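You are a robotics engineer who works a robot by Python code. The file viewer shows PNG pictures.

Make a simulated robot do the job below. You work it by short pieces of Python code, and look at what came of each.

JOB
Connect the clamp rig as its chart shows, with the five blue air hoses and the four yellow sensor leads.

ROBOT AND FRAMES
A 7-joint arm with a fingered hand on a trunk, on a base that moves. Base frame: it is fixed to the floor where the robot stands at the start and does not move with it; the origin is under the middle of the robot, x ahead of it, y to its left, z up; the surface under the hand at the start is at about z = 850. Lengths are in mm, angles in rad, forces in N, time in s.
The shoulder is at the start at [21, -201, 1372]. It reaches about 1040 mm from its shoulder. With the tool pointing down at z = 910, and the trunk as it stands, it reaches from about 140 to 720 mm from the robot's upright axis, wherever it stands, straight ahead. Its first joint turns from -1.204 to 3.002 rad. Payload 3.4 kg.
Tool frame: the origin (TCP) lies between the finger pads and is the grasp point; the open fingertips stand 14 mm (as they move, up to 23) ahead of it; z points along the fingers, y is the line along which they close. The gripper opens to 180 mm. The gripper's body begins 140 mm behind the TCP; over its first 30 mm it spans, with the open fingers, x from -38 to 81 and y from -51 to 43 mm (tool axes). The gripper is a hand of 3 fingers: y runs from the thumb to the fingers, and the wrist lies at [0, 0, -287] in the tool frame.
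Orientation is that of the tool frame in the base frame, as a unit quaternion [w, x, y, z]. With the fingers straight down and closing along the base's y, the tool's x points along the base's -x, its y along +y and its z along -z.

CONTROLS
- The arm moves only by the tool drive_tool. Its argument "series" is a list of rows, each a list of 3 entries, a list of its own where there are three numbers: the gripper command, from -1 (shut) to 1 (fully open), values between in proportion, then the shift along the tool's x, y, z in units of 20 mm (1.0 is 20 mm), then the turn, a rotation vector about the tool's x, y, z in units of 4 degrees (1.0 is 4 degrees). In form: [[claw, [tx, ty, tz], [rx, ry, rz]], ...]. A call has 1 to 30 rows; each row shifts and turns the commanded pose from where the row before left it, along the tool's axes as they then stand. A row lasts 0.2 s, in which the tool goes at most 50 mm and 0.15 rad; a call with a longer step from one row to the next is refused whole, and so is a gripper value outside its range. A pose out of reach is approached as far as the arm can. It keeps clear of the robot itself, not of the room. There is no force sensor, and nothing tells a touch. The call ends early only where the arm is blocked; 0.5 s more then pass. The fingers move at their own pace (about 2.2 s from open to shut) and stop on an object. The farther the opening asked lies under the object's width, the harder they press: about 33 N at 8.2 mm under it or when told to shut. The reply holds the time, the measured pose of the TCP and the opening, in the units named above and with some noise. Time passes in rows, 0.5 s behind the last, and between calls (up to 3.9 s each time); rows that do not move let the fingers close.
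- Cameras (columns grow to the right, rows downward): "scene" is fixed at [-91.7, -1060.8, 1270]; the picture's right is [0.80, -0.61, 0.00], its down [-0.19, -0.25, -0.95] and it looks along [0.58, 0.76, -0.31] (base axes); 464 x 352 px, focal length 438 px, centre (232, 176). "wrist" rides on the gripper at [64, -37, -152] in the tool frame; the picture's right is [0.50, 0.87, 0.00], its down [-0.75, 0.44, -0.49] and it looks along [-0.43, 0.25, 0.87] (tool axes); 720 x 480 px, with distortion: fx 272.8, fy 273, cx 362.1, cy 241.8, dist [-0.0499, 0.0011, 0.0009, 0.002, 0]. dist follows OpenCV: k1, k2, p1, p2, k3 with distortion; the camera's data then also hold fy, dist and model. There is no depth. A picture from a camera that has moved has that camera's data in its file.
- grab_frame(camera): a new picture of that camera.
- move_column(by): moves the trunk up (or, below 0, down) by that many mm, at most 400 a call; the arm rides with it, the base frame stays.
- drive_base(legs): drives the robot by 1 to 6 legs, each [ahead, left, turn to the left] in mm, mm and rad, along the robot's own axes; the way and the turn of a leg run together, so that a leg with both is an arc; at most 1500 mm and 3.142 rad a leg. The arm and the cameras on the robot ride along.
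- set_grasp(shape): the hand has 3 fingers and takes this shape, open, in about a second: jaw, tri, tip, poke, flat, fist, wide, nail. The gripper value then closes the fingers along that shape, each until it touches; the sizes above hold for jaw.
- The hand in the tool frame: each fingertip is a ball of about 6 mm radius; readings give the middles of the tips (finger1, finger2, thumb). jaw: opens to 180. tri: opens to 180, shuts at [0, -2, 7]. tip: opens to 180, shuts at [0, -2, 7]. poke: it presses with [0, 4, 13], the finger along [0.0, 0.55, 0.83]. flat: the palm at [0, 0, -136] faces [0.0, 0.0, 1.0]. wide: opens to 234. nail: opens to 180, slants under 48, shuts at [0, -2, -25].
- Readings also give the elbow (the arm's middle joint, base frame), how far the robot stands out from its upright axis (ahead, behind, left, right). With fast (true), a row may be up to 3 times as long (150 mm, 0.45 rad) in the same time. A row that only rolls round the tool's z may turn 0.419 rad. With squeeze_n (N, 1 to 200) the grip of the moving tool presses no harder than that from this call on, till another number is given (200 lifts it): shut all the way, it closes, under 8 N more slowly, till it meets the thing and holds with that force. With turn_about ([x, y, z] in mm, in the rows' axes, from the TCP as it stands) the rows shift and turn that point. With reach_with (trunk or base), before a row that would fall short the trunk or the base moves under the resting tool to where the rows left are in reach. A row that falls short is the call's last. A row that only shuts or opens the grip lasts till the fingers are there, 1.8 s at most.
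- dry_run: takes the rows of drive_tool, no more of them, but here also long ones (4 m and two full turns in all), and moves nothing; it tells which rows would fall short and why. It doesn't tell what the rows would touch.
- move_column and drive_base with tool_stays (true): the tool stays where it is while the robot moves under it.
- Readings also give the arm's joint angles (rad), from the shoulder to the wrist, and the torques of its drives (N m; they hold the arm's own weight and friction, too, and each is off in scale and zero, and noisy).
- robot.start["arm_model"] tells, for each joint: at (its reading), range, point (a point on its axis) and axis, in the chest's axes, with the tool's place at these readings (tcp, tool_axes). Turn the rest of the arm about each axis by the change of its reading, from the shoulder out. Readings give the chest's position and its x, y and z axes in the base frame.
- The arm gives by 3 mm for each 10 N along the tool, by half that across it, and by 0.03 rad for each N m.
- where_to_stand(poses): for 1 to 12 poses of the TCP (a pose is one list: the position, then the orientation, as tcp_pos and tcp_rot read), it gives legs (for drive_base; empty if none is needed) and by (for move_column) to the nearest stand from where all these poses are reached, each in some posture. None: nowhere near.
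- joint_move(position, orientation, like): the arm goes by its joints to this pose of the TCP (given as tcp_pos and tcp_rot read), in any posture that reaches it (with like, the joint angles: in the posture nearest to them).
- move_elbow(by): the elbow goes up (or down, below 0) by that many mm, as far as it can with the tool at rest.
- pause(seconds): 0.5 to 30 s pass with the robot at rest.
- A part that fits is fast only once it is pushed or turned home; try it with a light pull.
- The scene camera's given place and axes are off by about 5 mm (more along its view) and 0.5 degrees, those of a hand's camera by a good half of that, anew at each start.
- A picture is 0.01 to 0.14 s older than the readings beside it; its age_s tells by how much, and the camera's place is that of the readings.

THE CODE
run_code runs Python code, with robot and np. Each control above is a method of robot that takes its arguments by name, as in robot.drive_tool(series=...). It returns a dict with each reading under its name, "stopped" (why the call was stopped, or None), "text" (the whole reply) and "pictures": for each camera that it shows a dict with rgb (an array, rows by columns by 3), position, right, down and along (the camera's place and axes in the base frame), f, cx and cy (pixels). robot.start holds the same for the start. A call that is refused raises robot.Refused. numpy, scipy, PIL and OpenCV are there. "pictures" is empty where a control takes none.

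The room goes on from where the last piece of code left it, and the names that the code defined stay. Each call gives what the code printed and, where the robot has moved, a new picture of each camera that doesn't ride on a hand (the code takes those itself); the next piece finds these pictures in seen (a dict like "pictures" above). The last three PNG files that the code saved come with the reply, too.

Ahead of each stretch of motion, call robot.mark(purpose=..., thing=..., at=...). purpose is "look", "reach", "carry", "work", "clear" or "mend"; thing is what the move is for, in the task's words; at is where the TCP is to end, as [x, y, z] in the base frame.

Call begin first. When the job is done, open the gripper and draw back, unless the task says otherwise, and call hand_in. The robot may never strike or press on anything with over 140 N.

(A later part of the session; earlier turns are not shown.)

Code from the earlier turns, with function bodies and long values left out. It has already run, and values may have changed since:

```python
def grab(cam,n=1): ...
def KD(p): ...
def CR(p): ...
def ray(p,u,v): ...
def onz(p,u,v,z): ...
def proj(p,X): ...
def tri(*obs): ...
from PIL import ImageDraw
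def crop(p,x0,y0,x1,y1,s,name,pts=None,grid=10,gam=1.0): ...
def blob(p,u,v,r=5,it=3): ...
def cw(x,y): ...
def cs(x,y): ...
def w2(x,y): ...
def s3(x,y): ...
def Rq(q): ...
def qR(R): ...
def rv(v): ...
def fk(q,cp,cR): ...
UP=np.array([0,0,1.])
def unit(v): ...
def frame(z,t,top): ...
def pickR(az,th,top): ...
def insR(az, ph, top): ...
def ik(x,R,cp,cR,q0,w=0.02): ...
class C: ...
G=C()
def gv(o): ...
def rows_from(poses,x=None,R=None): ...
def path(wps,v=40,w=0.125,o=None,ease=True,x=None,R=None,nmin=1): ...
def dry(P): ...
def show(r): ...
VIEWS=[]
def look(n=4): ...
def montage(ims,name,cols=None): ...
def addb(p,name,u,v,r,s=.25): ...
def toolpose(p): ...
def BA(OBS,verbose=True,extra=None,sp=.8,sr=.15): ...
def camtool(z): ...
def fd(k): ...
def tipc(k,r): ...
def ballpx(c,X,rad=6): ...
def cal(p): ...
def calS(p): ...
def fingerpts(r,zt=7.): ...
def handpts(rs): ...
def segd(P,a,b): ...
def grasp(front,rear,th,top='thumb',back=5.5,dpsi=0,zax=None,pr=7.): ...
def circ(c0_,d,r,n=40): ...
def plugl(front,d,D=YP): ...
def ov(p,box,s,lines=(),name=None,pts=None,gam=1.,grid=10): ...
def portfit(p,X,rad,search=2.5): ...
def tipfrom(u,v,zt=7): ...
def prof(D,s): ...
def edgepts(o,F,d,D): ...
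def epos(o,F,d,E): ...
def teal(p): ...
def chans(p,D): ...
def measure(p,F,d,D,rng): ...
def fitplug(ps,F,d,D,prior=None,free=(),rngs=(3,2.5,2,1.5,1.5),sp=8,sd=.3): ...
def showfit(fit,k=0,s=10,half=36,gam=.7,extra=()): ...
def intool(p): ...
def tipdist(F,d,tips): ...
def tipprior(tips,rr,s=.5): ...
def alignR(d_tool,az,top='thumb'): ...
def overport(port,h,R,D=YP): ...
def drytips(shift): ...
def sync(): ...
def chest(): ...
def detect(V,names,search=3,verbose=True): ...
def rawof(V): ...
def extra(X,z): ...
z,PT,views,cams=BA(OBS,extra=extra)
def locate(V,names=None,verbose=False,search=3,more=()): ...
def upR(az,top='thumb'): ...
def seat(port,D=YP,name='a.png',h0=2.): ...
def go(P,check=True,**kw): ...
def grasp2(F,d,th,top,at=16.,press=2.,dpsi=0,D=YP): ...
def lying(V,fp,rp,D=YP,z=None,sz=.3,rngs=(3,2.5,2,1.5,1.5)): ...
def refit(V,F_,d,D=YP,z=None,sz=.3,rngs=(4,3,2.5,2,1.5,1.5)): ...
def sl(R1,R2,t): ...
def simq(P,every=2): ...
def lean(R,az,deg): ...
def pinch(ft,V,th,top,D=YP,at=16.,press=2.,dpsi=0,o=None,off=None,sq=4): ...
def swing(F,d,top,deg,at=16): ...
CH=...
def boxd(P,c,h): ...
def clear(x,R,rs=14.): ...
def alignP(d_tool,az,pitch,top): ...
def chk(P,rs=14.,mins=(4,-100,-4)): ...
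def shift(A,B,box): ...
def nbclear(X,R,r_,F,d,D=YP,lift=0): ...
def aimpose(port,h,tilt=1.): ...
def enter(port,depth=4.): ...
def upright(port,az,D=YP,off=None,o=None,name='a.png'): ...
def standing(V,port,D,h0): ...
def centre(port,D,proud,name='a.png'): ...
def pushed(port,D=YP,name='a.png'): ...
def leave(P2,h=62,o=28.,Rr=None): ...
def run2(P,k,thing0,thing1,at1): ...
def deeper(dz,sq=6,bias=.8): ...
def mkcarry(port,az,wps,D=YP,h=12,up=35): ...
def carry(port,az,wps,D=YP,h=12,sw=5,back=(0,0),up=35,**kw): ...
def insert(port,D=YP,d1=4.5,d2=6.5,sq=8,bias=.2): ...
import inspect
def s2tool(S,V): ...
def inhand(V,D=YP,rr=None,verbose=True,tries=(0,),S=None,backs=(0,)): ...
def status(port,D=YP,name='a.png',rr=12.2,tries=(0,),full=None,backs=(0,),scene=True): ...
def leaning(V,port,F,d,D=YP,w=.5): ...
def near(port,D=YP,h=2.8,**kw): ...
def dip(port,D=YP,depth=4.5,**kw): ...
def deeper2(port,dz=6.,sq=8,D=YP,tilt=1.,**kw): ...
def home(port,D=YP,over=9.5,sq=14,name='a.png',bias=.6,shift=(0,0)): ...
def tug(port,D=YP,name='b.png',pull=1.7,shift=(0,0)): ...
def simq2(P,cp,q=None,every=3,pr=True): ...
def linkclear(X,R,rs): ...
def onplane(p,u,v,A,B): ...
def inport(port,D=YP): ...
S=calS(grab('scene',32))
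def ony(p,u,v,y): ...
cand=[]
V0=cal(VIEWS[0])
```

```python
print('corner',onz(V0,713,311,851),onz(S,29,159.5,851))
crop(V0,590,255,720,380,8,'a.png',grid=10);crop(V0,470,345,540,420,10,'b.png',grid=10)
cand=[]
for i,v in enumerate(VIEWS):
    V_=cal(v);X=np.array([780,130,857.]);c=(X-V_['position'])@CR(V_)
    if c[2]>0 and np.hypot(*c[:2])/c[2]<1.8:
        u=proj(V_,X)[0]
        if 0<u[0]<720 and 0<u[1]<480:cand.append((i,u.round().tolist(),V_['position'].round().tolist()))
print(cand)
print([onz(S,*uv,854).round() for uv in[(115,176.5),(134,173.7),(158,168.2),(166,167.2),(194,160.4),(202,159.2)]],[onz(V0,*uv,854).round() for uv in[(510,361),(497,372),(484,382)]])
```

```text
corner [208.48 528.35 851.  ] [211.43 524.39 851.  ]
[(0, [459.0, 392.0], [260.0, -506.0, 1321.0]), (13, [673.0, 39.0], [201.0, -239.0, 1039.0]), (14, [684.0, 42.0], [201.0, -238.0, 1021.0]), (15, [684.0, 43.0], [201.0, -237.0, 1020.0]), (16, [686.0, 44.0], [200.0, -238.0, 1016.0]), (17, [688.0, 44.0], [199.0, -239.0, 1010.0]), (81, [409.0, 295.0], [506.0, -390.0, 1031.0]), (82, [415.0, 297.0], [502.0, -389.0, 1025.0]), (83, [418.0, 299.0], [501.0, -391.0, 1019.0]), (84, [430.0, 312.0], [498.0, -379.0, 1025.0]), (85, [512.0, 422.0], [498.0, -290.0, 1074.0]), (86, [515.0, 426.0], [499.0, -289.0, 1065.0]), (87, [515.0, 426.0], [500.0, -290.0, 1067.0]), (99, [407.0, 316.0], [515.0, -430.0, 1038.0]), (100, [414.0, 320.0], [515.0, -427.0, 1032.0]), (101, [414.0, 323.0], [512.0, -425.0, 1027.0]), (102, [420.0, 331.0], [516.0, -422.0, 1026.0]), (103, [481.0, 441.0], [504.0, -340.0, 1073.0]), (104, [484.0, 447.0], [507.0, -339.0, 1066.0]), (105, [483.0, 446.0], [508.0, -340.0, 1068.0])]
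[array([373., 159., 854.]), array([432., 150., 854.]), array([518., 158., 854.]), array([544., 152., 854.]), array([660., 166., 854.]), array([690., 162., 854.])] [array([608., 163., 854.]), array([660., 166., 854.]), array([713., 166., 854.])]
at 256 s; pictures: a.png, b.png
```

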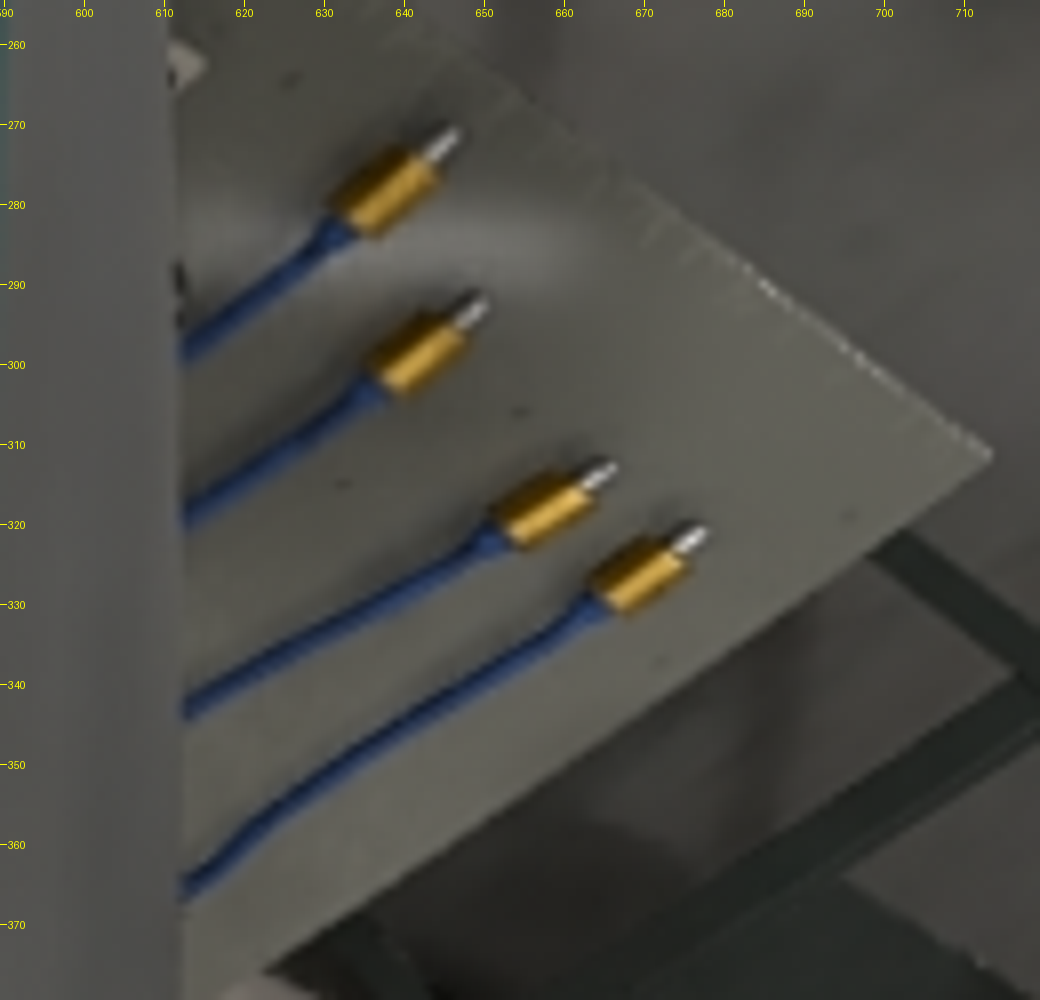

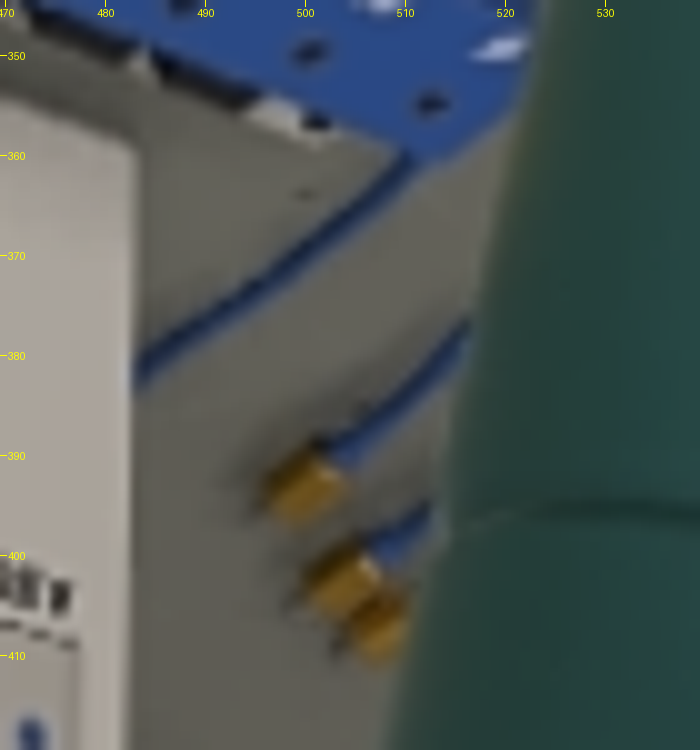

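```python
BP=dict(r=7.45,L=23.9,pr=3.9,pL=11.9,ch=1.,c0=5.1,c1=3.9,cL=8.,kind='b')
PT.update(B2=np.array([559.5,-71.2,896.9]),A2=np.array([558.75,-31.0,896.9]),B1=np.array([558.0,9.2,896.9]))
PG=dict(A1=np.array([557.25,49.35,896.9]),P=np.array([556.5,89.5,896.9]),SO=np.array([322.8,-20.7,897.]),AIR=np.array([450,93,897.]))
def azd(a):return np.array([np.cos(np.radians(a)),np.sin(np.radians(a)),0])
BF={'f1':((812,160,857.6),-3),'f2':((739,242,857.6),-14),'f3':((769,288,857.6),-12),'f4':((789,326,857.6),-19),'f5':((790,465,857.6),-7),
    'n1':((324,160,857.6),166),'n2':((249,218,857.6),164),'n3':((279,288,857.6),164),'n4':((300,370,857.6),140),'n5':((320,410,857.6),135)}
K={}
for k,(F,a) in BF.items():K[k]=grasp2(F,azd(a),44,'f1' if k[0]=='f' else 'thumb',18.5,1.5,0)
def ipose(p,az,top):
    d=unit(fd(top)*.56+[0,0,.83]);R=alignR(d,az,top);return p+UP*8-R@(fd(top)*2.5+[0,0,23]+d*12),R
AP={**PT,**PG}
for k in('B2','A2','B1','A1','P'):K[k]=ipose(AP[k],85,'f1');K[k+'u']=(AP[k]+UP*28,upR(85,'f1'))
for k,az in(('CO',150),('CI',180),('SO',130),('SI',180),('AIR',130)):K[k]=ipose(AP[k],az,'thumb');K[k+'u']=(AP[k]+UP*28,upR(az,'thumb'))
cR=np.eye(3)
for by in(400,480):
    cp=np.array([-40,by-7,1431.]);print('base y',by)
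    for k,(x,R) in K.items():
        best=None
        for q7 in(-2.6,-1,1,2.6):
            q,e,ea,Pp=ik(x,R,cp,cR,np.array([1.3,.7,-1.7,1.4,1.2,-1.2,q7]),w=.1)
            if best is None or e+ea*5<best[0]-.5:best=(e+ea*5,q,Pp)
        print(k,round(best[0],1),best[1],best[2][3].round())
```

```text
base y 400
f1 0.0 [ 1.27  0.35 -2.48  0.83  0.2  -0.29 -2.98] [ 322.   85. 1300.]
f2 0.0 [ 1.31  0.3  -2.41  1.22  0.38 -0.79 -2.98] [ 334.  106. 1315.]
f3 0.0 [ 1.33  0.14 -2.52  1.06  0.51 -0.69 -2.98] [ 344.  163. 1315.]
f4 0.0 [ 0.93  0.02 -1.59  0.65  0.21 -0.88  2.71] [ 288.  224. 1203.]
f5 0.5 [ 1.02 -0.31 -2.32  0.29  0.84 -0.59  2.71] [ 274.  338. 1226.]
n1 0.0 [ 1.32  0.52 -2.49  0.9  -0.64  1.42 -2.89] [ 306.   27. 1324.]
n2 0.0 [ 1.39  0.57 -2.53  1.27 -0.66  1.17 -2.7 ] [ 303.    8. 1350.]
n3 0.0 [ 1.38  0.41 -2.52  1.18 -0.56  1.19 -2.66] [ 328.   64. 1339.]
n4 0.0 [ 1.38  0.45 -2.52  1.31 -0.33  0.92 -2.46] [ 321.   48. 1341.]
n5 0.0 [ 1.37  0.4  -2.52  1.29 -0.24  0.87 -2.42] [ 328.   67. 1338.]
B2 0.0 [ 0.99  0.71 -1.39  1.32  0.76 -1.67  0.24] [ 243.  -28. 1268.]
B2u 0.0 [ 1.15  0.93 -1.51  1.26  1.42 -1.24 -0.09] [ 212.  -91. 1334.]
A2 0.0 [ 0.99  0.66 -1.4   1.35  0.76 -1.72  0.3 ] [ 252.  -13. 1263.]
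A2u 0.0 [ 1.14  0.92 -1.49  1.35  1.38 -1.25  0.01] [ 214.  -88. 1329.]
B1 0.0 [ 1.    0.61 -1.42  1.37  0.77 -1.76  0.35] [ 262.    4. 1259.]
B1u 0.0 [ 1.12  0.9  -1.48  1.42  1.34 -1.27  0.11] [ 218.  -82. 1323.]
A1 0.0 [ 1.02  0.56 -1.44  1.37  0.79 -1.79  0.41] [ 273.   23. 1257.]
A1u 0.0 [ 1.1   0.86 -1.45  1.48  1.29 -1.3   0.19] [ 225.  -73. 1315.]
P 0.0 [ 1.03  0.49 -1.47  1.37  0.82 -1.82  0.47] [ 285.   46. 1255.]
Pu 0.0 [ 1.08  0.82 -1.43  1.52  1.26 -1.33  0.27] [ 233.  -60. 1305.]
CO 0.0 [ 0.63  1.32 -1.48  2.17  0.19 -1.14  1.87] [  55. -165. 1335.]
COu 0.0 [ 1.78  1.04 -2.55  1.47 -1.31  0.8  -2.35] [ 190. -122. 1453.]
CI 0.1 [ 1.11  1.55 -1.78  1.72 -2.03  0.35 -2.64] [  10. -184. 1412.]
CIu 0.0 [ 1.14  1.27 -1.64  1.7   1.37 -1.12  0.48] [ 109. -158. 1373.]
SO 0.0 [ 0.57  1.34 -1.6   2.35  0.13 -1.45  2.28] [  42. -168. 1335.]
SOu 0.0 [ 1.43  1.41 -2.02  1.78 -1.73  1.   -1.84] [  68. -175. 1408.]
SI 0.1 [ 1.37  1.8  -2.12  1.93 -2.2   0.3  -2.61] [ -85. -180. 1431.]
SIu 0.0 [ 1.11  1.52 -1.74  2.01  1.26 -1.02  0.58] [  23. -182. 1407.]
AIR 0.0 [ 0.05  0.35 -0.51  2.   -0.25 -1.76  1.35] [  26.   80. 1069.]
AIRu 0.0 [ 1.77  0.82 -2.55  1.54 -1.33  0.76 -1.72] [ 255.  -67. 1464.]
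base y 480
f1 0.0 [ 1.2   0.46 -2.35  0.72  0.04 -0.15 -2.98] [ 301.  128. 1284.]
f2 0.0 [ 1.31  0.45 -2.4   1.23  0.27 -0.71 -2.98] [ 317.  133. 1319.]
f3 0.0 [ 1.32  0.31 -2.47  1.1   0.37 -0.64 -2.98] [ 334.  182. 1318.]
f4 0.0 [ 0.88  0.19 -1.44  0.82  0.12 -0.87  2.62] [ 276.  236. 1191.]
f5 0.1 [ 0.81 -0.04 -1.22  0.64 -0.04 -0.76  2.39] [ 264.  326. 1177.]
n1 0.1 [ 1.22  0.64 -2.26  0.76 -0.86  1.56 -2.98] [ 276.   71. 1302.]
n2 0.0 [ 1.38  0.7  -2.51  1.21 -0.74  1.26 -2.8 ] [ 275.   47. 1350.]
n3 0.0 [ 1.37  0.54 -2.51  1.15 -0.64  1.25 -2.75] [ 306.   97. 1342.]
n4 0.0 [ 1.37  0.6  -2.5   1.28 -0.42  1.02 -2.53] [ 295.   78. 1342.]
n5 0.0 [ 1.37  0.55 -2.5   1.28 -0.34  0.95 -2.47] [ 304.   95. 1340.]
B2 0.0 [ 0.99  0.78 -1.39  1.22  0.77 -1.55  0.11] [ 229.   30. 1278.]
B2u 0.0 [ 1.17  0.92 -1.51  1.01  1.51 -1.22 -0.34] [ 218.   -6. 1335.]
A2 0.0 [ 0.99  0.75 -1.39  1.28  0.76 -1.61  0.18] [ 235.   39. 1273.]
A2u 0.0 [ 1.16  0.94 -1.51  1.16  1.46 -1.22 -0.21] [ 212.  -12. 1336.]
B1 0.0 [ 0.99  0.71 -1.39  1.32  0.76 -1.67  0.24] [ 242.   51. 1268.]
B1u 0.0 [ 1.15  0.94 -1.51  1.27  1.42 -1.23 -0.09] [ 211.  -12. 1334.]
A1 0.0 [ 0.99  0.67 -1.4   1.35  0.76 -1.72  0.3 ] [ 251.   66. 1263.]
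A1u 0.0 [ 1.14  0.93 -1.49  1.36  1.38 -1.25  0.02] [ 213.   -9. 1329.]
P 0.0 [ 1.    0.62 -1.42  1.37  0.78 -1.76  0.36] [ 261.   83. 1259.]
Pu 0.0 [ 1.12  0.9  -1.48  1.43  1.33 -1.27  0.11] [ 217.   -3. 1323.]
CO 0.1 [ 1.14  1.43 -1.72  1.91 -2.53  0.87 -1.66] [  53.  -97. 1396.]
COu 0.0 [ 1.71  1.14 -2.46  1.32 -1.26  0.86 -2.59] [ 158.  -62. 1436.]
CI 0.1 [ 1.14  1.6  -2.02  1.8   0.47 -0.22  1.1 ] [ -12. -105. 1416.]
CIu 0.0 [ 1.15  1.28 -1.64  1.51  1.48 -1.1   0.25] [ 105.  -80. 1377.]
SO 0.0 [ 0.79  1.51 -1.83  2.27  0.13 -1.2   2.26] [  12. -102. 1391.]
SOu 0.0 [ 1.32  1.49 -1.91  1.63 -1.62  0.99 -2.11] [  36. -101. 1409.]
SI 0.1 [-0.42  1.88 -0.76  1.69 -1.8  -0.23 -2.68] [  40.  -92. 1514.]
SIu 0.0 [ 1.14  1.54 -1.74  1.82  1.39 -0.99  0.33] [  15. -104. 1412.]
AIR 0.0 [-0.02  0.34 -0.26  2.   -0.22 -1.65  1.16] [   1.  158. 1067.]
AIRu 0.0 [ 1.77  0.95 -2.55  1.46 -1.29  0.79 -1.94] [ 216.  -23. 1456.]
at 256 s; pictures: none, as the robot has not moved
```

```python
def chain(keys,cp,q0,pr=True):
    q=q0.copy();x,R=keys[0][1]
    for nm,(x2,R2) in keys:
        worst=0
        for t in np.linspace(0,1,9)[1:]:
            xx=x+(x2-x)*t+UP*100*np.sin(np.pi*t)*(np.linalg.norm(x2-x)>60)
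            q,e,ea,Pp=ik(xx,sl(R,R2,t),cp,np.eye(3),q,w=.25);worst=max(worst,e+ea*5)
        x,R=x2,R2
        if pr:print(nm,round(worst,1),q,Pp[3].round())
    return q
seq=['f1','B2','B2u','n1','CO','COu','f2','A2','A2u','n2','CI','CIu','f3','B1','B1u','n3','SO','SOu','f4','A1','A1u','n4','SI','SIu','f5','P','Pu','n5','AIR','AIRu']
for bx,by in((-40,460),):
    cp=np.array([bx,by-7,1431.]);chain([('start',(np.array([580,170,1150.]),G.R))]+[(k,K[k]) for k in seq],cp,np.array([1.7,.8,-1.9,1.8,1.5,-1.4,-.8]))
```

```text
start 0.0 [ 1.73  0.83 -1.78  1.62  1.68 -1.47 -0.95] [ 258.   -3. 1471.]
f1 0.1 [ 0.82  0.44 -1.21  0.82  0.34 -0.47  2.02] [ 250.  122. 1195.]
B2 0.0 [ 1.19  0.79 -1.73  1.28  0.95 -1.47  0.25] [ 249.    9. 1320.]
B2u 0.0 [ 1.14  0.93 -1.47  1.09  1.46 -1.24 -0.27] [ 213.  -29. 1331.]
n1 0.0 [ 1.05  0.71 -1.64  1.17  1.88 -1.67  0.66] [ 250.   34. 1278.]
CO 0.0 [ 0.87  1.43 -1.75  2.09  0.2  -0.95  1.88] [  41. -116. 1375.]
COu 0.0 [ 1.08  1.27 -1.57  1.75  1.33 -1.14  1.06] [ 108.  -97. 1367.]
f2 0.0 [ 0.78  0.48 -1.39  1.19  0.06 -0.88  2.58] [ 233.  110. 1184.]
A2 0.0 [ 1.23  0.75 -1.8   1.33  0.99 -1.5   0.34] [ 261.   19. 1327.]
A2u 0.0 [ 1.17  0.94 -1.54  1.22  1.45 -1.22 -0.15] [ 212.  -32. 1338.]
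n2 0.0 [ 1.03  0.84 -1.69  1.56  1.89 -1.5   0.92] [ 218.   -5. 1286.]
CI 0.2 [ 1.    1.6  -1.89  1.83  0.36 -0.24  1.22] [ -10. -125. 1416.]
CIu 0.1 [ 1.17  1.29 -1.66  1.56  1.46 -1.09  0.31] [ 105. -100. 1378.]
f3 0.0 [ 0.82  0.35 -1.39  1.03  0.08 -0.84  2.53] [ 254.  158. 1183.]
B1 0.0 [ 1.23  0.71 -1.8   1.37  1.   -1.54  0.4 ] [ 271.   32. 1325.]
B1u 0.0 [ 1.18  0.94 -1.55  1.32  1.42 -1.22 -0.03] [ 214.  -31. 1338.]
n3 0.0 [ 1.04  0.68 -1.67  1.48  1.91 -1.51  0.99] [ 253.   41. 1272.]
SO 0.0 [ 0.84  1.47 -1.88  2.29  0.13 -1.25  2.28] [  23. -120. 1383.]
SOu 0.0 [ 0.99  1.51 -1.62  2.05  1.22 -1.04  1.51] [  25. -122. 1403.]
f4 0.1 [ 0.92  0.17 -1.56  0.8   0.19 -0.88  2.69] [ 286.  227. 1201.]
A1 0.0 [ 1.29  0.65 -1.89  1.4   1.07 -1.55  0.49] [ 288.   50. 1335.]
A1u 0.0 [ 1.22  0.92 -1.63  1.4   1.42 -1.2   0.08] [ 222.  -26. 1344.]
n4 0.0 [ 1.01  0.73 -1.62  1.57  1.99 -1.24  1.3 ] [ 238.   27. 1268.]
SI 0.2 [ 1.5   1.88 -2.44  1.99  0.27 -0.24  1.08] [-120. -113. 1417.]
SIu 0.1 [ 1.18  1.54 -1.8   1.87  1.36 -0.99  0.39] [  16. -123. 1412.]
f5 0.1 [ 0.93 -0.04 -1.61  0.63  0.2  -0.76  2.59] [ 285.  307. 1203.]
P 0.0 [ 1.31  0.59 -1.91  1.42  1.1  -1.57  0.55] [ 300.   70. 1336.]
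Pu 0.0 [ 1.24  0.89 -1.66  1.46  1.4  -1.2   0.17] [ 230.  -19. 1344.]
n5 0.0 [ 1.    0.68 -1.6   1.55  1.99 -1.18  1.4 ] [ 247.   42. 1261.]
AIR 0.0 [ 1.08  1.05 -1.89  2.13  0.42 -1.47  2.29] [ 165.  -60. 1323.]
AIRu 0.0 [ 1.15  1.13 -1.64  1.87  1.25 -1.19  1.68] [ 154.  -74. 1353.]
at 256 s; pictures: none, as the robot has not moved
```

```python
Xg,Rg=K['f1'];R0=G.R.copy()
P=leave([(np.array([590,-315,1050.]),sl(R0,Rg,.06)),(np.array([622,-270,1152.]),sl(R0,Rg,.27))],h=60,o=29.)
if chk(P,20):
    run2(P,6,G.thing+' at X4','first blue air hose',Xg);G.thing='first blue air hose'
    r=robot.drive_base(legs=[[-40,160,0],[0,300,0]]);print(r['stopped'],r['robot x, y, heading'],r['tcp_pos']);G.last=r;G.x,G.R,_=sync()
    V=cal(look(8));crop(V,0,0,720,480,2,'b.png',grid=50)
```

```text
rows 11 min clearance chart/rig/table [73.79  6.71 53.21] [0 0 0]
every row is in reach
t 259.9 stop None tcp [ 622.  -270.3 1153.6] err [ 0.  -0.3  1.6] rot err [0.09 0.09 0.09] open 29.4
  tips [[18.3, 10.2, 6.9], [-17.2, 11.1, 6.6], [0.5, -21.4, 7.4]] q [1.869, 0.974, -1.969, 1.777, 1.784, -1.11, -0.271]
None [-42.6, 456.8, 0.006] [582.0, 194.9, 1152.1]
at 264 s; pictures: scene, b.png
```

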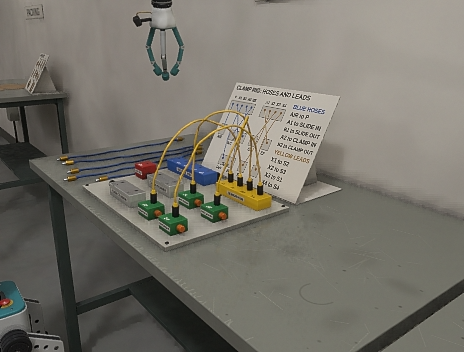

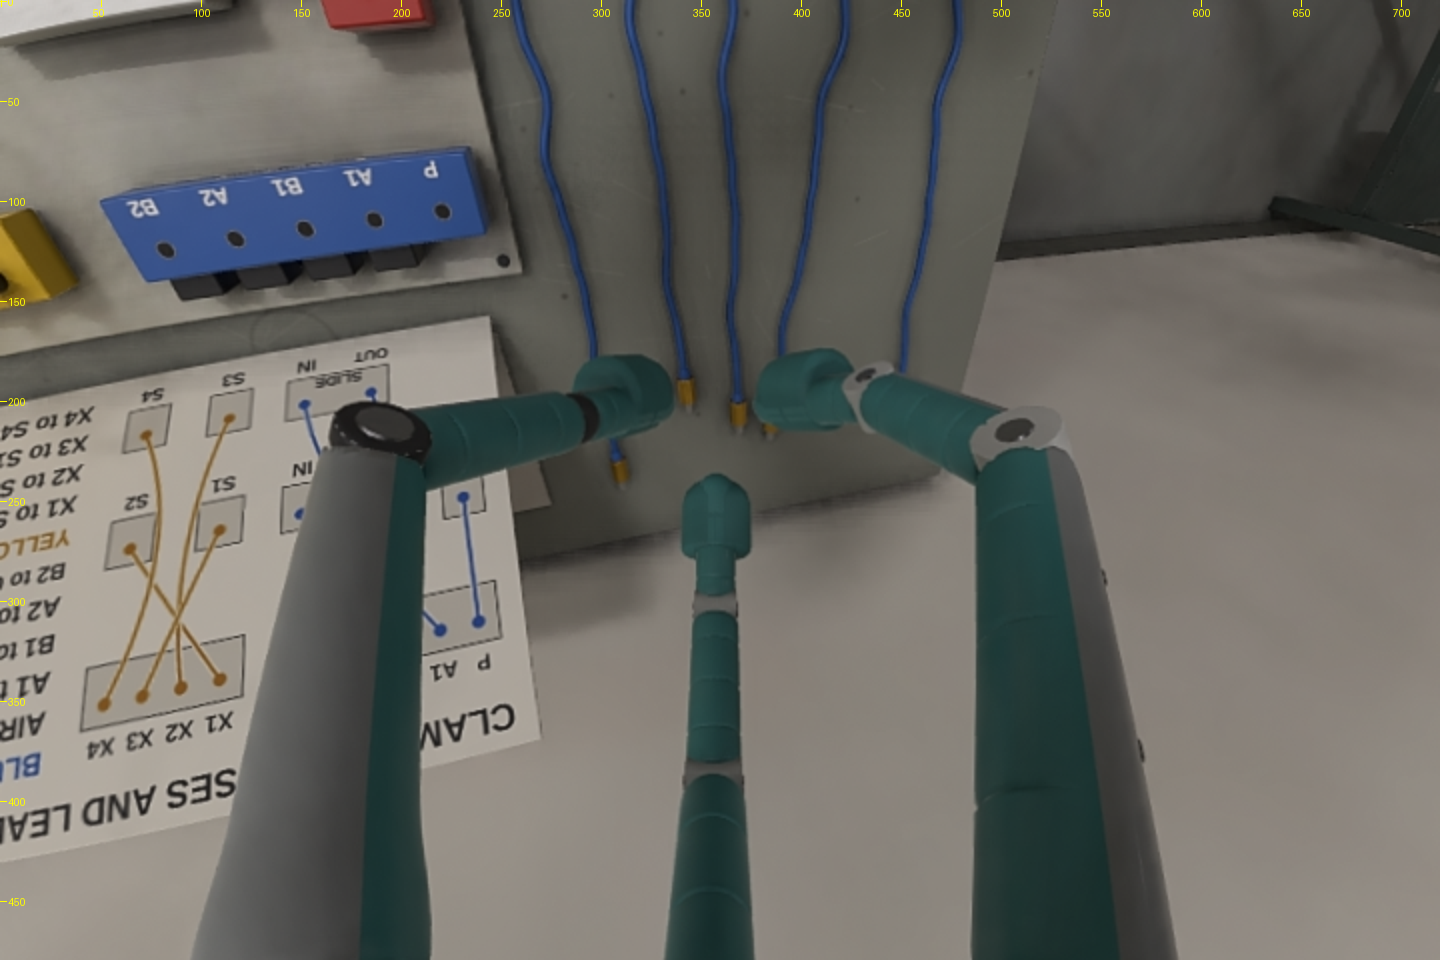

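```python
PT['A1']=PG['A1'].copy();PT['P']=PG['P'].copy()
V=locate(V,['B2','A2','B1','A1','P'],verbose=True,search=5);Vh=V
print(detect(V,['B2','A2','B1','A1','P']) and '')
ff={}
for k,a,b in(('f1',(310.3,240),(308.7,229)),('f2',(343,203),(342,189)),('f3',(369,213),(369,200))):
    ff[k]=lying(V,a,b,BP,857.7)
print('chart bl',onz(V,244,158,858.7),'foot',onz(V,276,252,856),'wall',onz(V,400,249,851))
montage([showfit(ff[k],s=16,half=15) for k in ff],'a.png')
```

```text
B2 [ 82.51 124.63] r 4.02 rms 0.10 n 48 [ 0.96 -0.29  0.  ] True
A2 [117.38 119.08] r 4.05 rms 0.08 n 48 [ 0.7  -0.59  0.  ] True
B1 [152.22 114.09] r 4.06 rms 0.10 n 48 [ 0.57 -0.96  0.  ] True
A1 [186.84 109.53] r 3.96 rms 0.09 n 48 [ 0.48 -1.18  0.  ] True
P [220.79 105.29] r 3.99 rms 0.09 n 48 [ 0.29 -1.47  0.  ] True
locate ['B2', 'A2', 'B1', 'A1', 'P'] rms px 0.13 tool-cmd [-0.32  2.35  1.54] [-0.01 -0.03 -0.17]
B2 [ 82.52 124.62] r 4.03 rms 0.10 n 48 [0.09 0.27 0.  ] True
A2 [117.38 119.09] r 4.07 rms 0.08 n 48 [-0.03  0.14  0.  ] True
B1 [152.22 114.09] r 4.08 rms 0.10 n 48 [-0.03 -0.08  0.  ] True
A1 [186.84 109.53] r 3.97 rms 0.09 n 48 [ 0.01 -0.14  0.  ] True
P [220.79 105.29] r 4.01 rms 0.09 n 48 [-0.05 -0.29  0.  ] True

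F [809.46 171.93 857.67] az 3.5 dz -0.03 sd [0.49 0.24 0.3  0.02 0.02] rms 0.19 [72]
F [734.87 241.64 857.69] az 3.7 dz -0.06 sd [0.42 0.2  0.3  0.02 0.02] rms 0.27 [82]
F [766.7  289.82 857.71] az 2.4 dz -0.03 sd [0.42 0.24 0.3  0.02 0.02] rms 0.28 [78]
chart bl [638.65  93.05 858.7 ] foot [829.85 102.24 856.  ] wall [886.97 365.53 851.  ]
at 264 s; pictures: a.png
```

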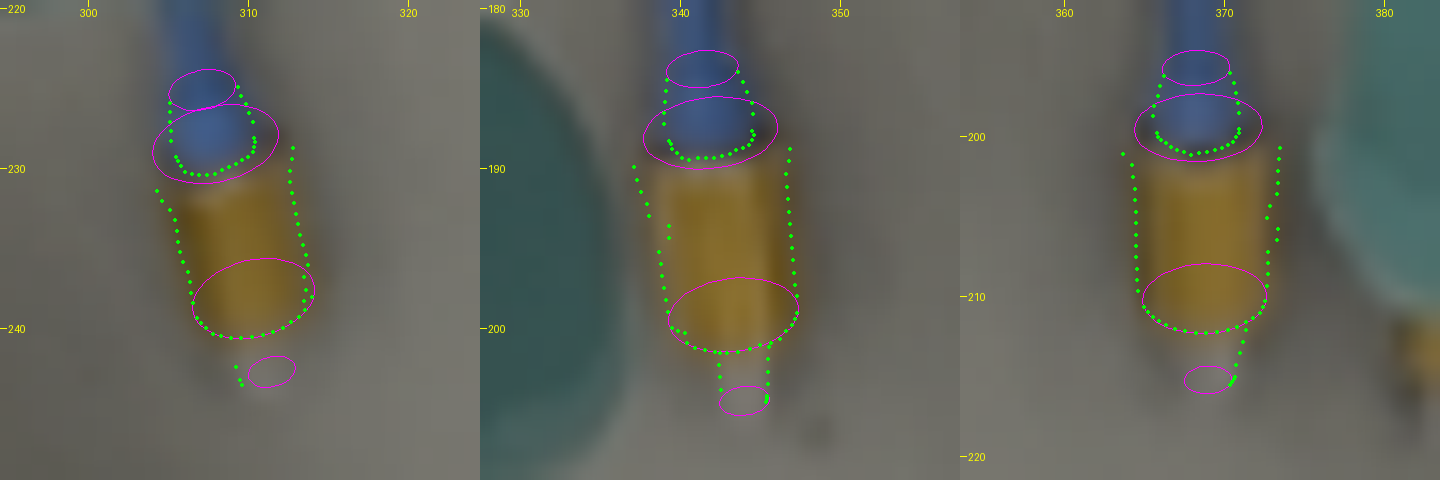

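```python
CH['bl']=np.array([638.6,93.5,858.7]);CH['br']=np.array([650.5,-331.,858.7]);CH['tr']=np.array([802.,-323.,1116.])
for dp in(0,-6,-10):
    Xg,Rg=grasp2(ff['f1']['F'],ff['f1']['d'],44,'f1',18.5,1.5,dp,BP);print(dp,np.round(clear(Xg,Rg,20),1),np.round(clear(Xg+UP*25,Rg,20),1),nbclear(Xg,Rg,20,ff['f2']['F'],ff['f2']['d'],BP))
Xg,Rg=grasp2(ff['f1']['F'],ff['f1']['d'],44,'f1',18.5,1.5,-6,BP);Xh=Xg+UP*25;R0=G.R.copy()
P=path([(np.array([700,215,1030.]),sl(R0,Rg,.62)),(Xh+[-12,8,35],Rg),(Xh,Rg)],v=40,w=.135,o=29.)
chk(P,20);simq(P,3)
```

```text
0 [20.8 68.8 -2.9] [22.5 87.7 22.1] [23.17 25.9  31.15 33.17]
-6 [32.2 76.4 -2.9] [30.  94.4 22.1] [20.45 22.74 29.94 31.91]
-10 [39.7 82.3 -2.9] [34.9 99.6 22.1] [19.38 20.98 30.25 32.17]
rows 18 min clearance chart/rig/table [25.65 94.4  22.12] [15 17 17]
every row is in reach
0 [ 1.84  0.99 -1.96  1.77  1.77 -1.08 -0.23] 0.0 0.0 [ 215.  -43. 1487.] [ 538.  121. 1420.]
3 [ 1.73  1.   -1.94  1.77  1.64 -0.86  0.16] 0.0 0.0 [ 216.  -45. 1462.] [ 534.  119. 1373.]
6 [ 1.59  0.99 -1.92  1.76  1.36 -0.67  0.68] 0.0 0.0 [ 220.  -43. 1428.] [ 529.  125. 1318.]
9 [ 1.35  0.94 -1.8   1.68  0.95 -0.59  1.28] 0.0 0.0 [ 227.  -31. 1374.] [ 529.  144. 1260.]
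12 [ 1.11  0.84 -1.61  1.51  0.61 -0.61  1.79] 0.0 0.0 [ 235.   -3. 1310.] [ 541.  166. 1203.]
15 [ 0.93  0.66 -1.43  1.23  0.38 -0.63  2.16] 0.0 0.0 [ 245.   50. 1247.] [ 567.  184. 1139.]
17 [ 0.89  0.54 -1.39  0.97  0.35 -0.51  2.19] 0.0 0.0 [ 255.   93. 1221.] [ 584.  180. 1091.]
at 264 s; pictures: scene
```

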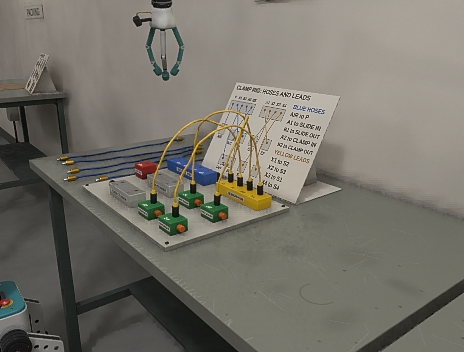

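```python
Xg,Rg=grasp2(ff['f1']['F'],ff['f1']['d'],44,'f1',18.5,1.5,-2,BP);Xh=Xg+UP*25
P=path([(np.array([700,215,1030.]),sl(R0,Rg,.62)),(Xh+[-12,8,35],Rg),(Xh,Rg)],v=40,w=.135,o=29.)
robot.mark(purpose='reach',thing=G.thing,at=Xg.tolist())
if chk(P,20):
    go(P,squeeze_n=4);V=cal(look(8));ft=refit(V,ff['f1']['F'],ff['f1']['d'],BP)
    c=proj(V,ft['F']-ft['d']*10)[0]
    montage([showfit(ft,s=10,half=36),ov(V,(c[0]-36,c[1]-36,c[0]+36,c[1]+36),10,[],gam=.7)],'a.png');crop(V,0,0,720,480,2,'b.png',grid=50)
```

```text
rows 17 min clearance chart/rig/table [20.86 89.77 22.12] [14 16 16]
every row is in reach
t 267.6 stop None tcp [790.7 168.2 891.6] err [-0.13 -2.6   0.52] rot err [0.31 0.21 0.14] open 29.3
  tips [[18.3, 10.2, 6.9], [-17.2, 11.1, 6.6], [0.5, -21.4, 7.4]] q [0.965, 0.576, -1.566, 0.99, 0.408, -0.431, 2.227]
F [807.54 170.41 857.6 ] az 2.1 dz -0.06 sd [0.28 0.15 0.31 0.   0.01] rms 0.26 [68]
at 268 s; pictures: scene, a.png, b.png
```

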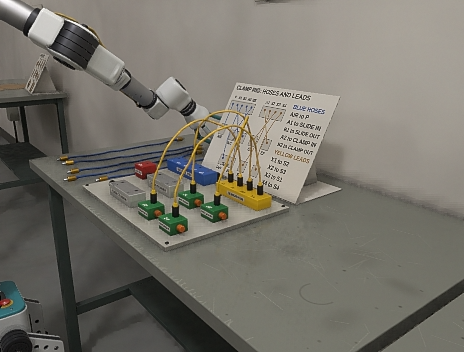

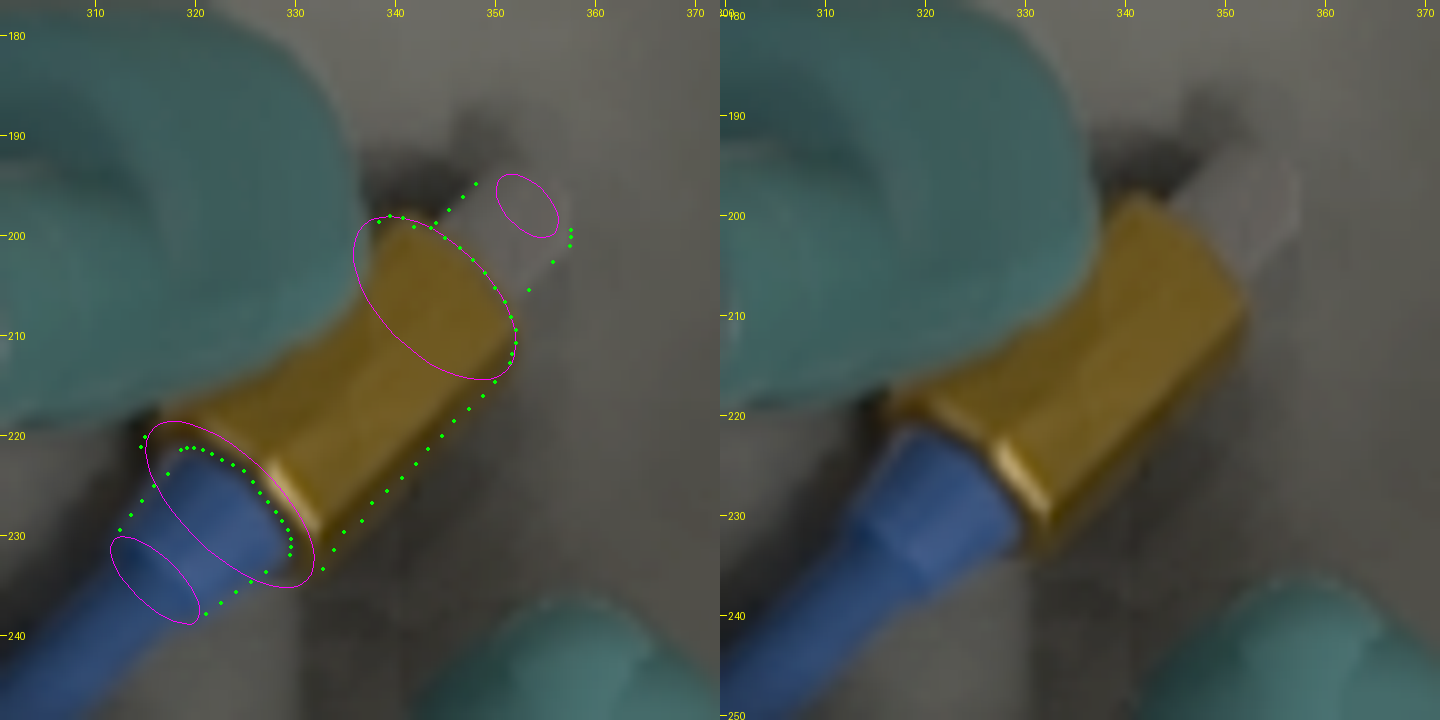

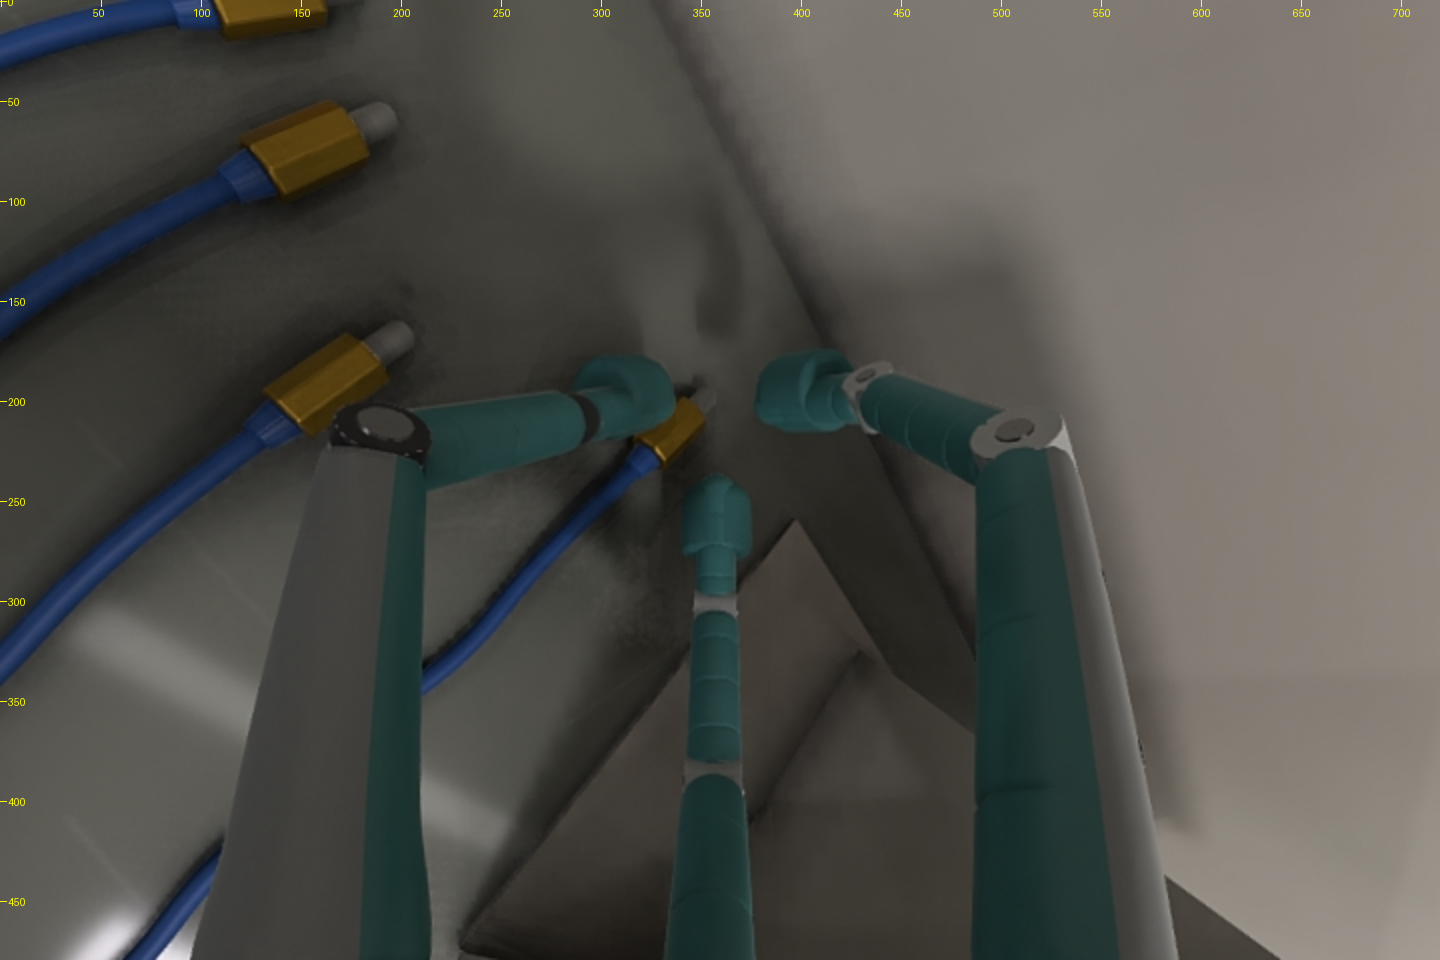

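```python
V=cal(look(16));V1b=V
crop(V,100,35,210,110,12,'a.png',grid=10,gam=.6);crop(V,110,150,220,230,12,'b.png',grid=10,gam=.6)
print(V['position'],V['tool'][0]-G.x)
```

```text
[ 705.63  227.24 1023.83] [-2.12 -1.48  0.59]
at 268 s; pictures: a.png, b.png
```

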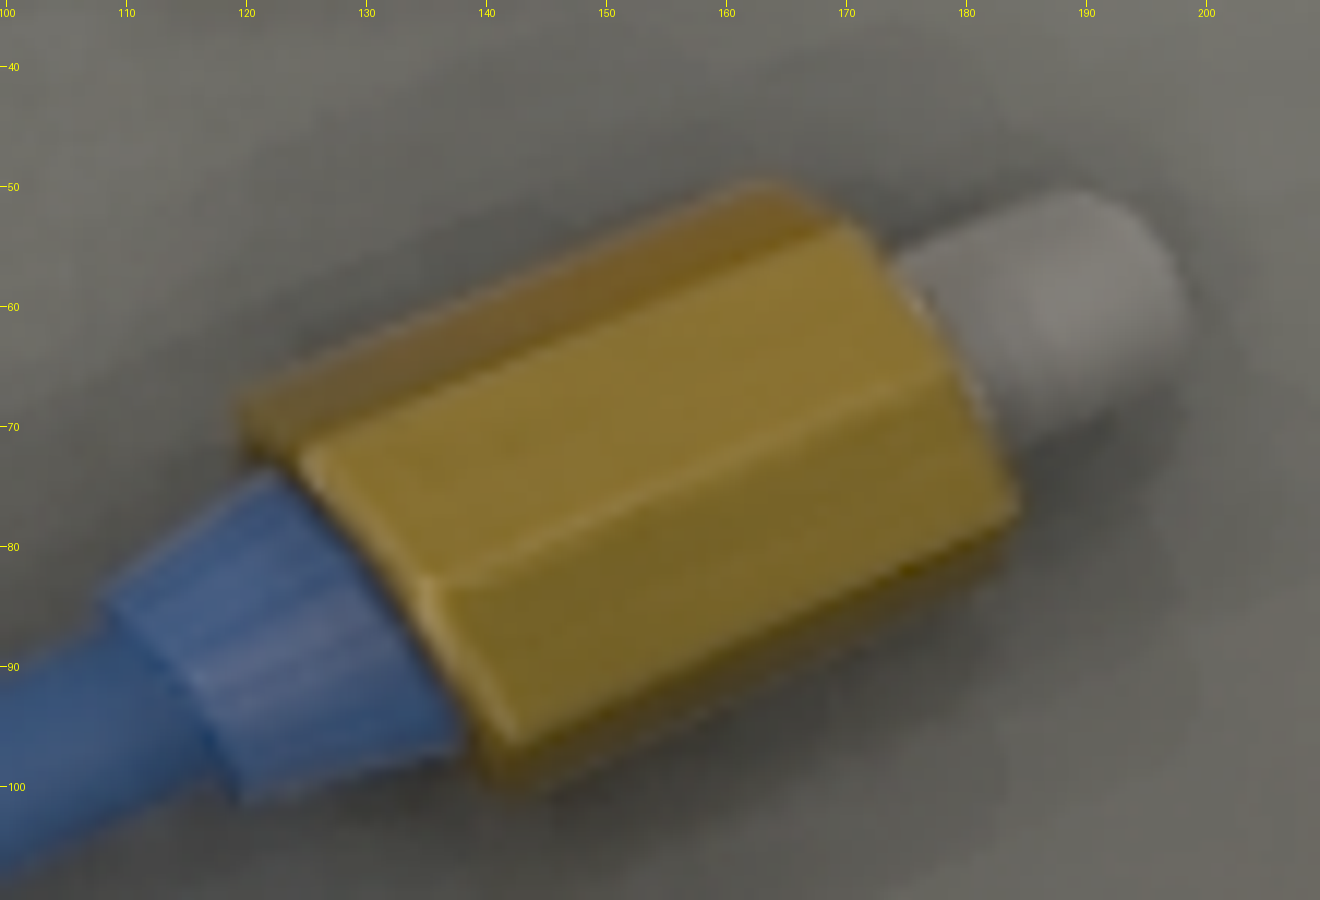

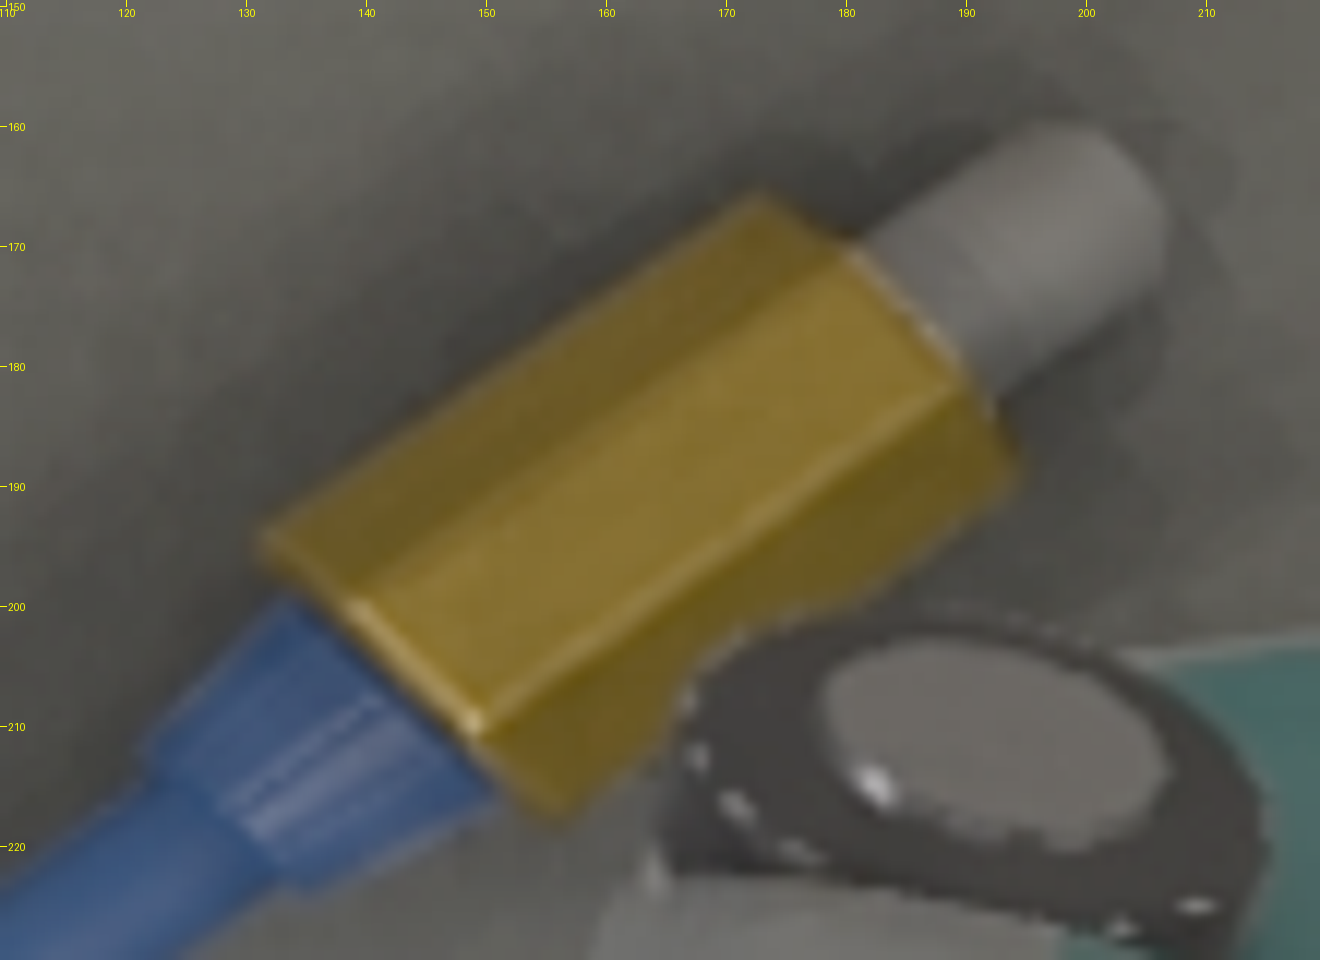

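```python
_edge_round=edgepts
def edgepts(o,F,d,D):
    E=_edge_round(o,F,d,D)
    if 'phi' not in D:return E
    v=o-F;a=v-(v@d)*d;rho=np.linalg.norm(a);a=a/rho;b=np.cross(d,a);ref=D['ref']
    psi=np.arctan2(ref@b,ref@a)+D['phi']   # angle of a flat's normal from the camera direction
    Rv=D['r']/np.cos(np.pi/6);va=(psi+np.pi/6+np.arange(6)*np.pi/3+np.pi)%(2*np.pi)-np.pi
    app=np.arctan2(Rv*np.sin(va),rho-Rv*np.cos(va))
    body=(E[:,3]==0)&(np.abs(E[:,1]-D['r'])<1e-9);side=body&(E[:,4]==0);rim=body&(E[:,4]!=0)
    E[side,1]=Rv-.15;E[side,2]=np.where(E[side,2]>0,va[np.argmax(app)],va[np.argmin(app)])
    E[rim,1]=D['r']/np.cos((E[rim,2]-psi+np.pi/6)%(np.pi/3)-np.pi/6)-.2
    return E
def hexl(F,d,D,s):
    a=unit(D['ref']-d*(D['ref']@d));b=np.cross(d,a);t=D['phi']+np.pi/6+np.arange(7)*np.pi/3
    return F+d*s+D['r']/np.cos(np.pi/6)*(np.outer(np.cos(t),a)+np.outer(np.sin(t),b))
def showfit(fit,k=0,s=10,half=36,gam=.7,extra=()):
    p=fit['M'][k][0];F,d,D=fit['F'],fit['d'],fit['D'];c=proj(p,F-d*8)[0];box=(c[0]-half,c[1]-half,c[0]+half,c[1]+half)
    L=[hexl(F,d,D,0),hexl(F,d,D,-D['L'])] if 'phi' in D else [circ(F,d,D['r']),circ(F-d*D['L'],d,D['r'])]
    L+=[circ(F+d*D['pL'],d,D['pr']-D['ch']),circ(F-d*(D['L']+D['cL']),d,D['c1'])]+list(extra)
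    im=ov(p,box,s,L,gam=gam);dr=ImageDraw.Draw(im);x0,y0=[int(round(t)) for t in box[:2]]
    for q in fit['M'][k][2]:
        X,Y=(q-[x0,y0]+.5)*s;dr.ellipse([X-1.5,Y-1.5,X+1.5,Y+1.5],fill=(0,255,0))
    return im
BP.update(phi=0.,ref=UP.copy(),r=7.3,ch=1.3)
out=[]
for a,b in(((178,65),(130,85)),((183.5,178),(143,206))):
    F_=onz(V,*a,857.7);r_=onz(V,*b,857.7);d=unit(F_-r_)
    f=fitplug([V],F_,d,BP,prior=lambda F,d:[(F[2]-857.7)/.1,d[2]/.02],rngs=(5,4,3,2,1.5,1.5),free=('r','L','pr','pL','c0','c1','phi'))
    print(f['F'],f['d'],{k:round(float(f['D'][k]),2) for k in('r','L','pr','pL','c0','c1','phi')},f['rms'],f['n']);out.append(f)
montage([showfit(f,s=6,half=60) for f in out],'a.png')
```

```text
[765.27 288.14 857.7 ] [1.   0.01 0.05] {'r': 6.85, 'L': 23.66, 'pr': 3.95, 'pL': 12.08, 'c0': 5.25, 'c1': 3.8, 'phi': 0.39} 0.1872089366673437 [95]
[733.93 240.34 857.7 ] [1.   0.07 0.02] {'r': 6.72, 'L': 24.03, 'pr': 3.96, 'pL': 12.35, 'c0': 5.25, 'c1': 3.81, 'phi': 0.22} 0.24397765584821915 [101]
at 268 s; pictures: a.png
```

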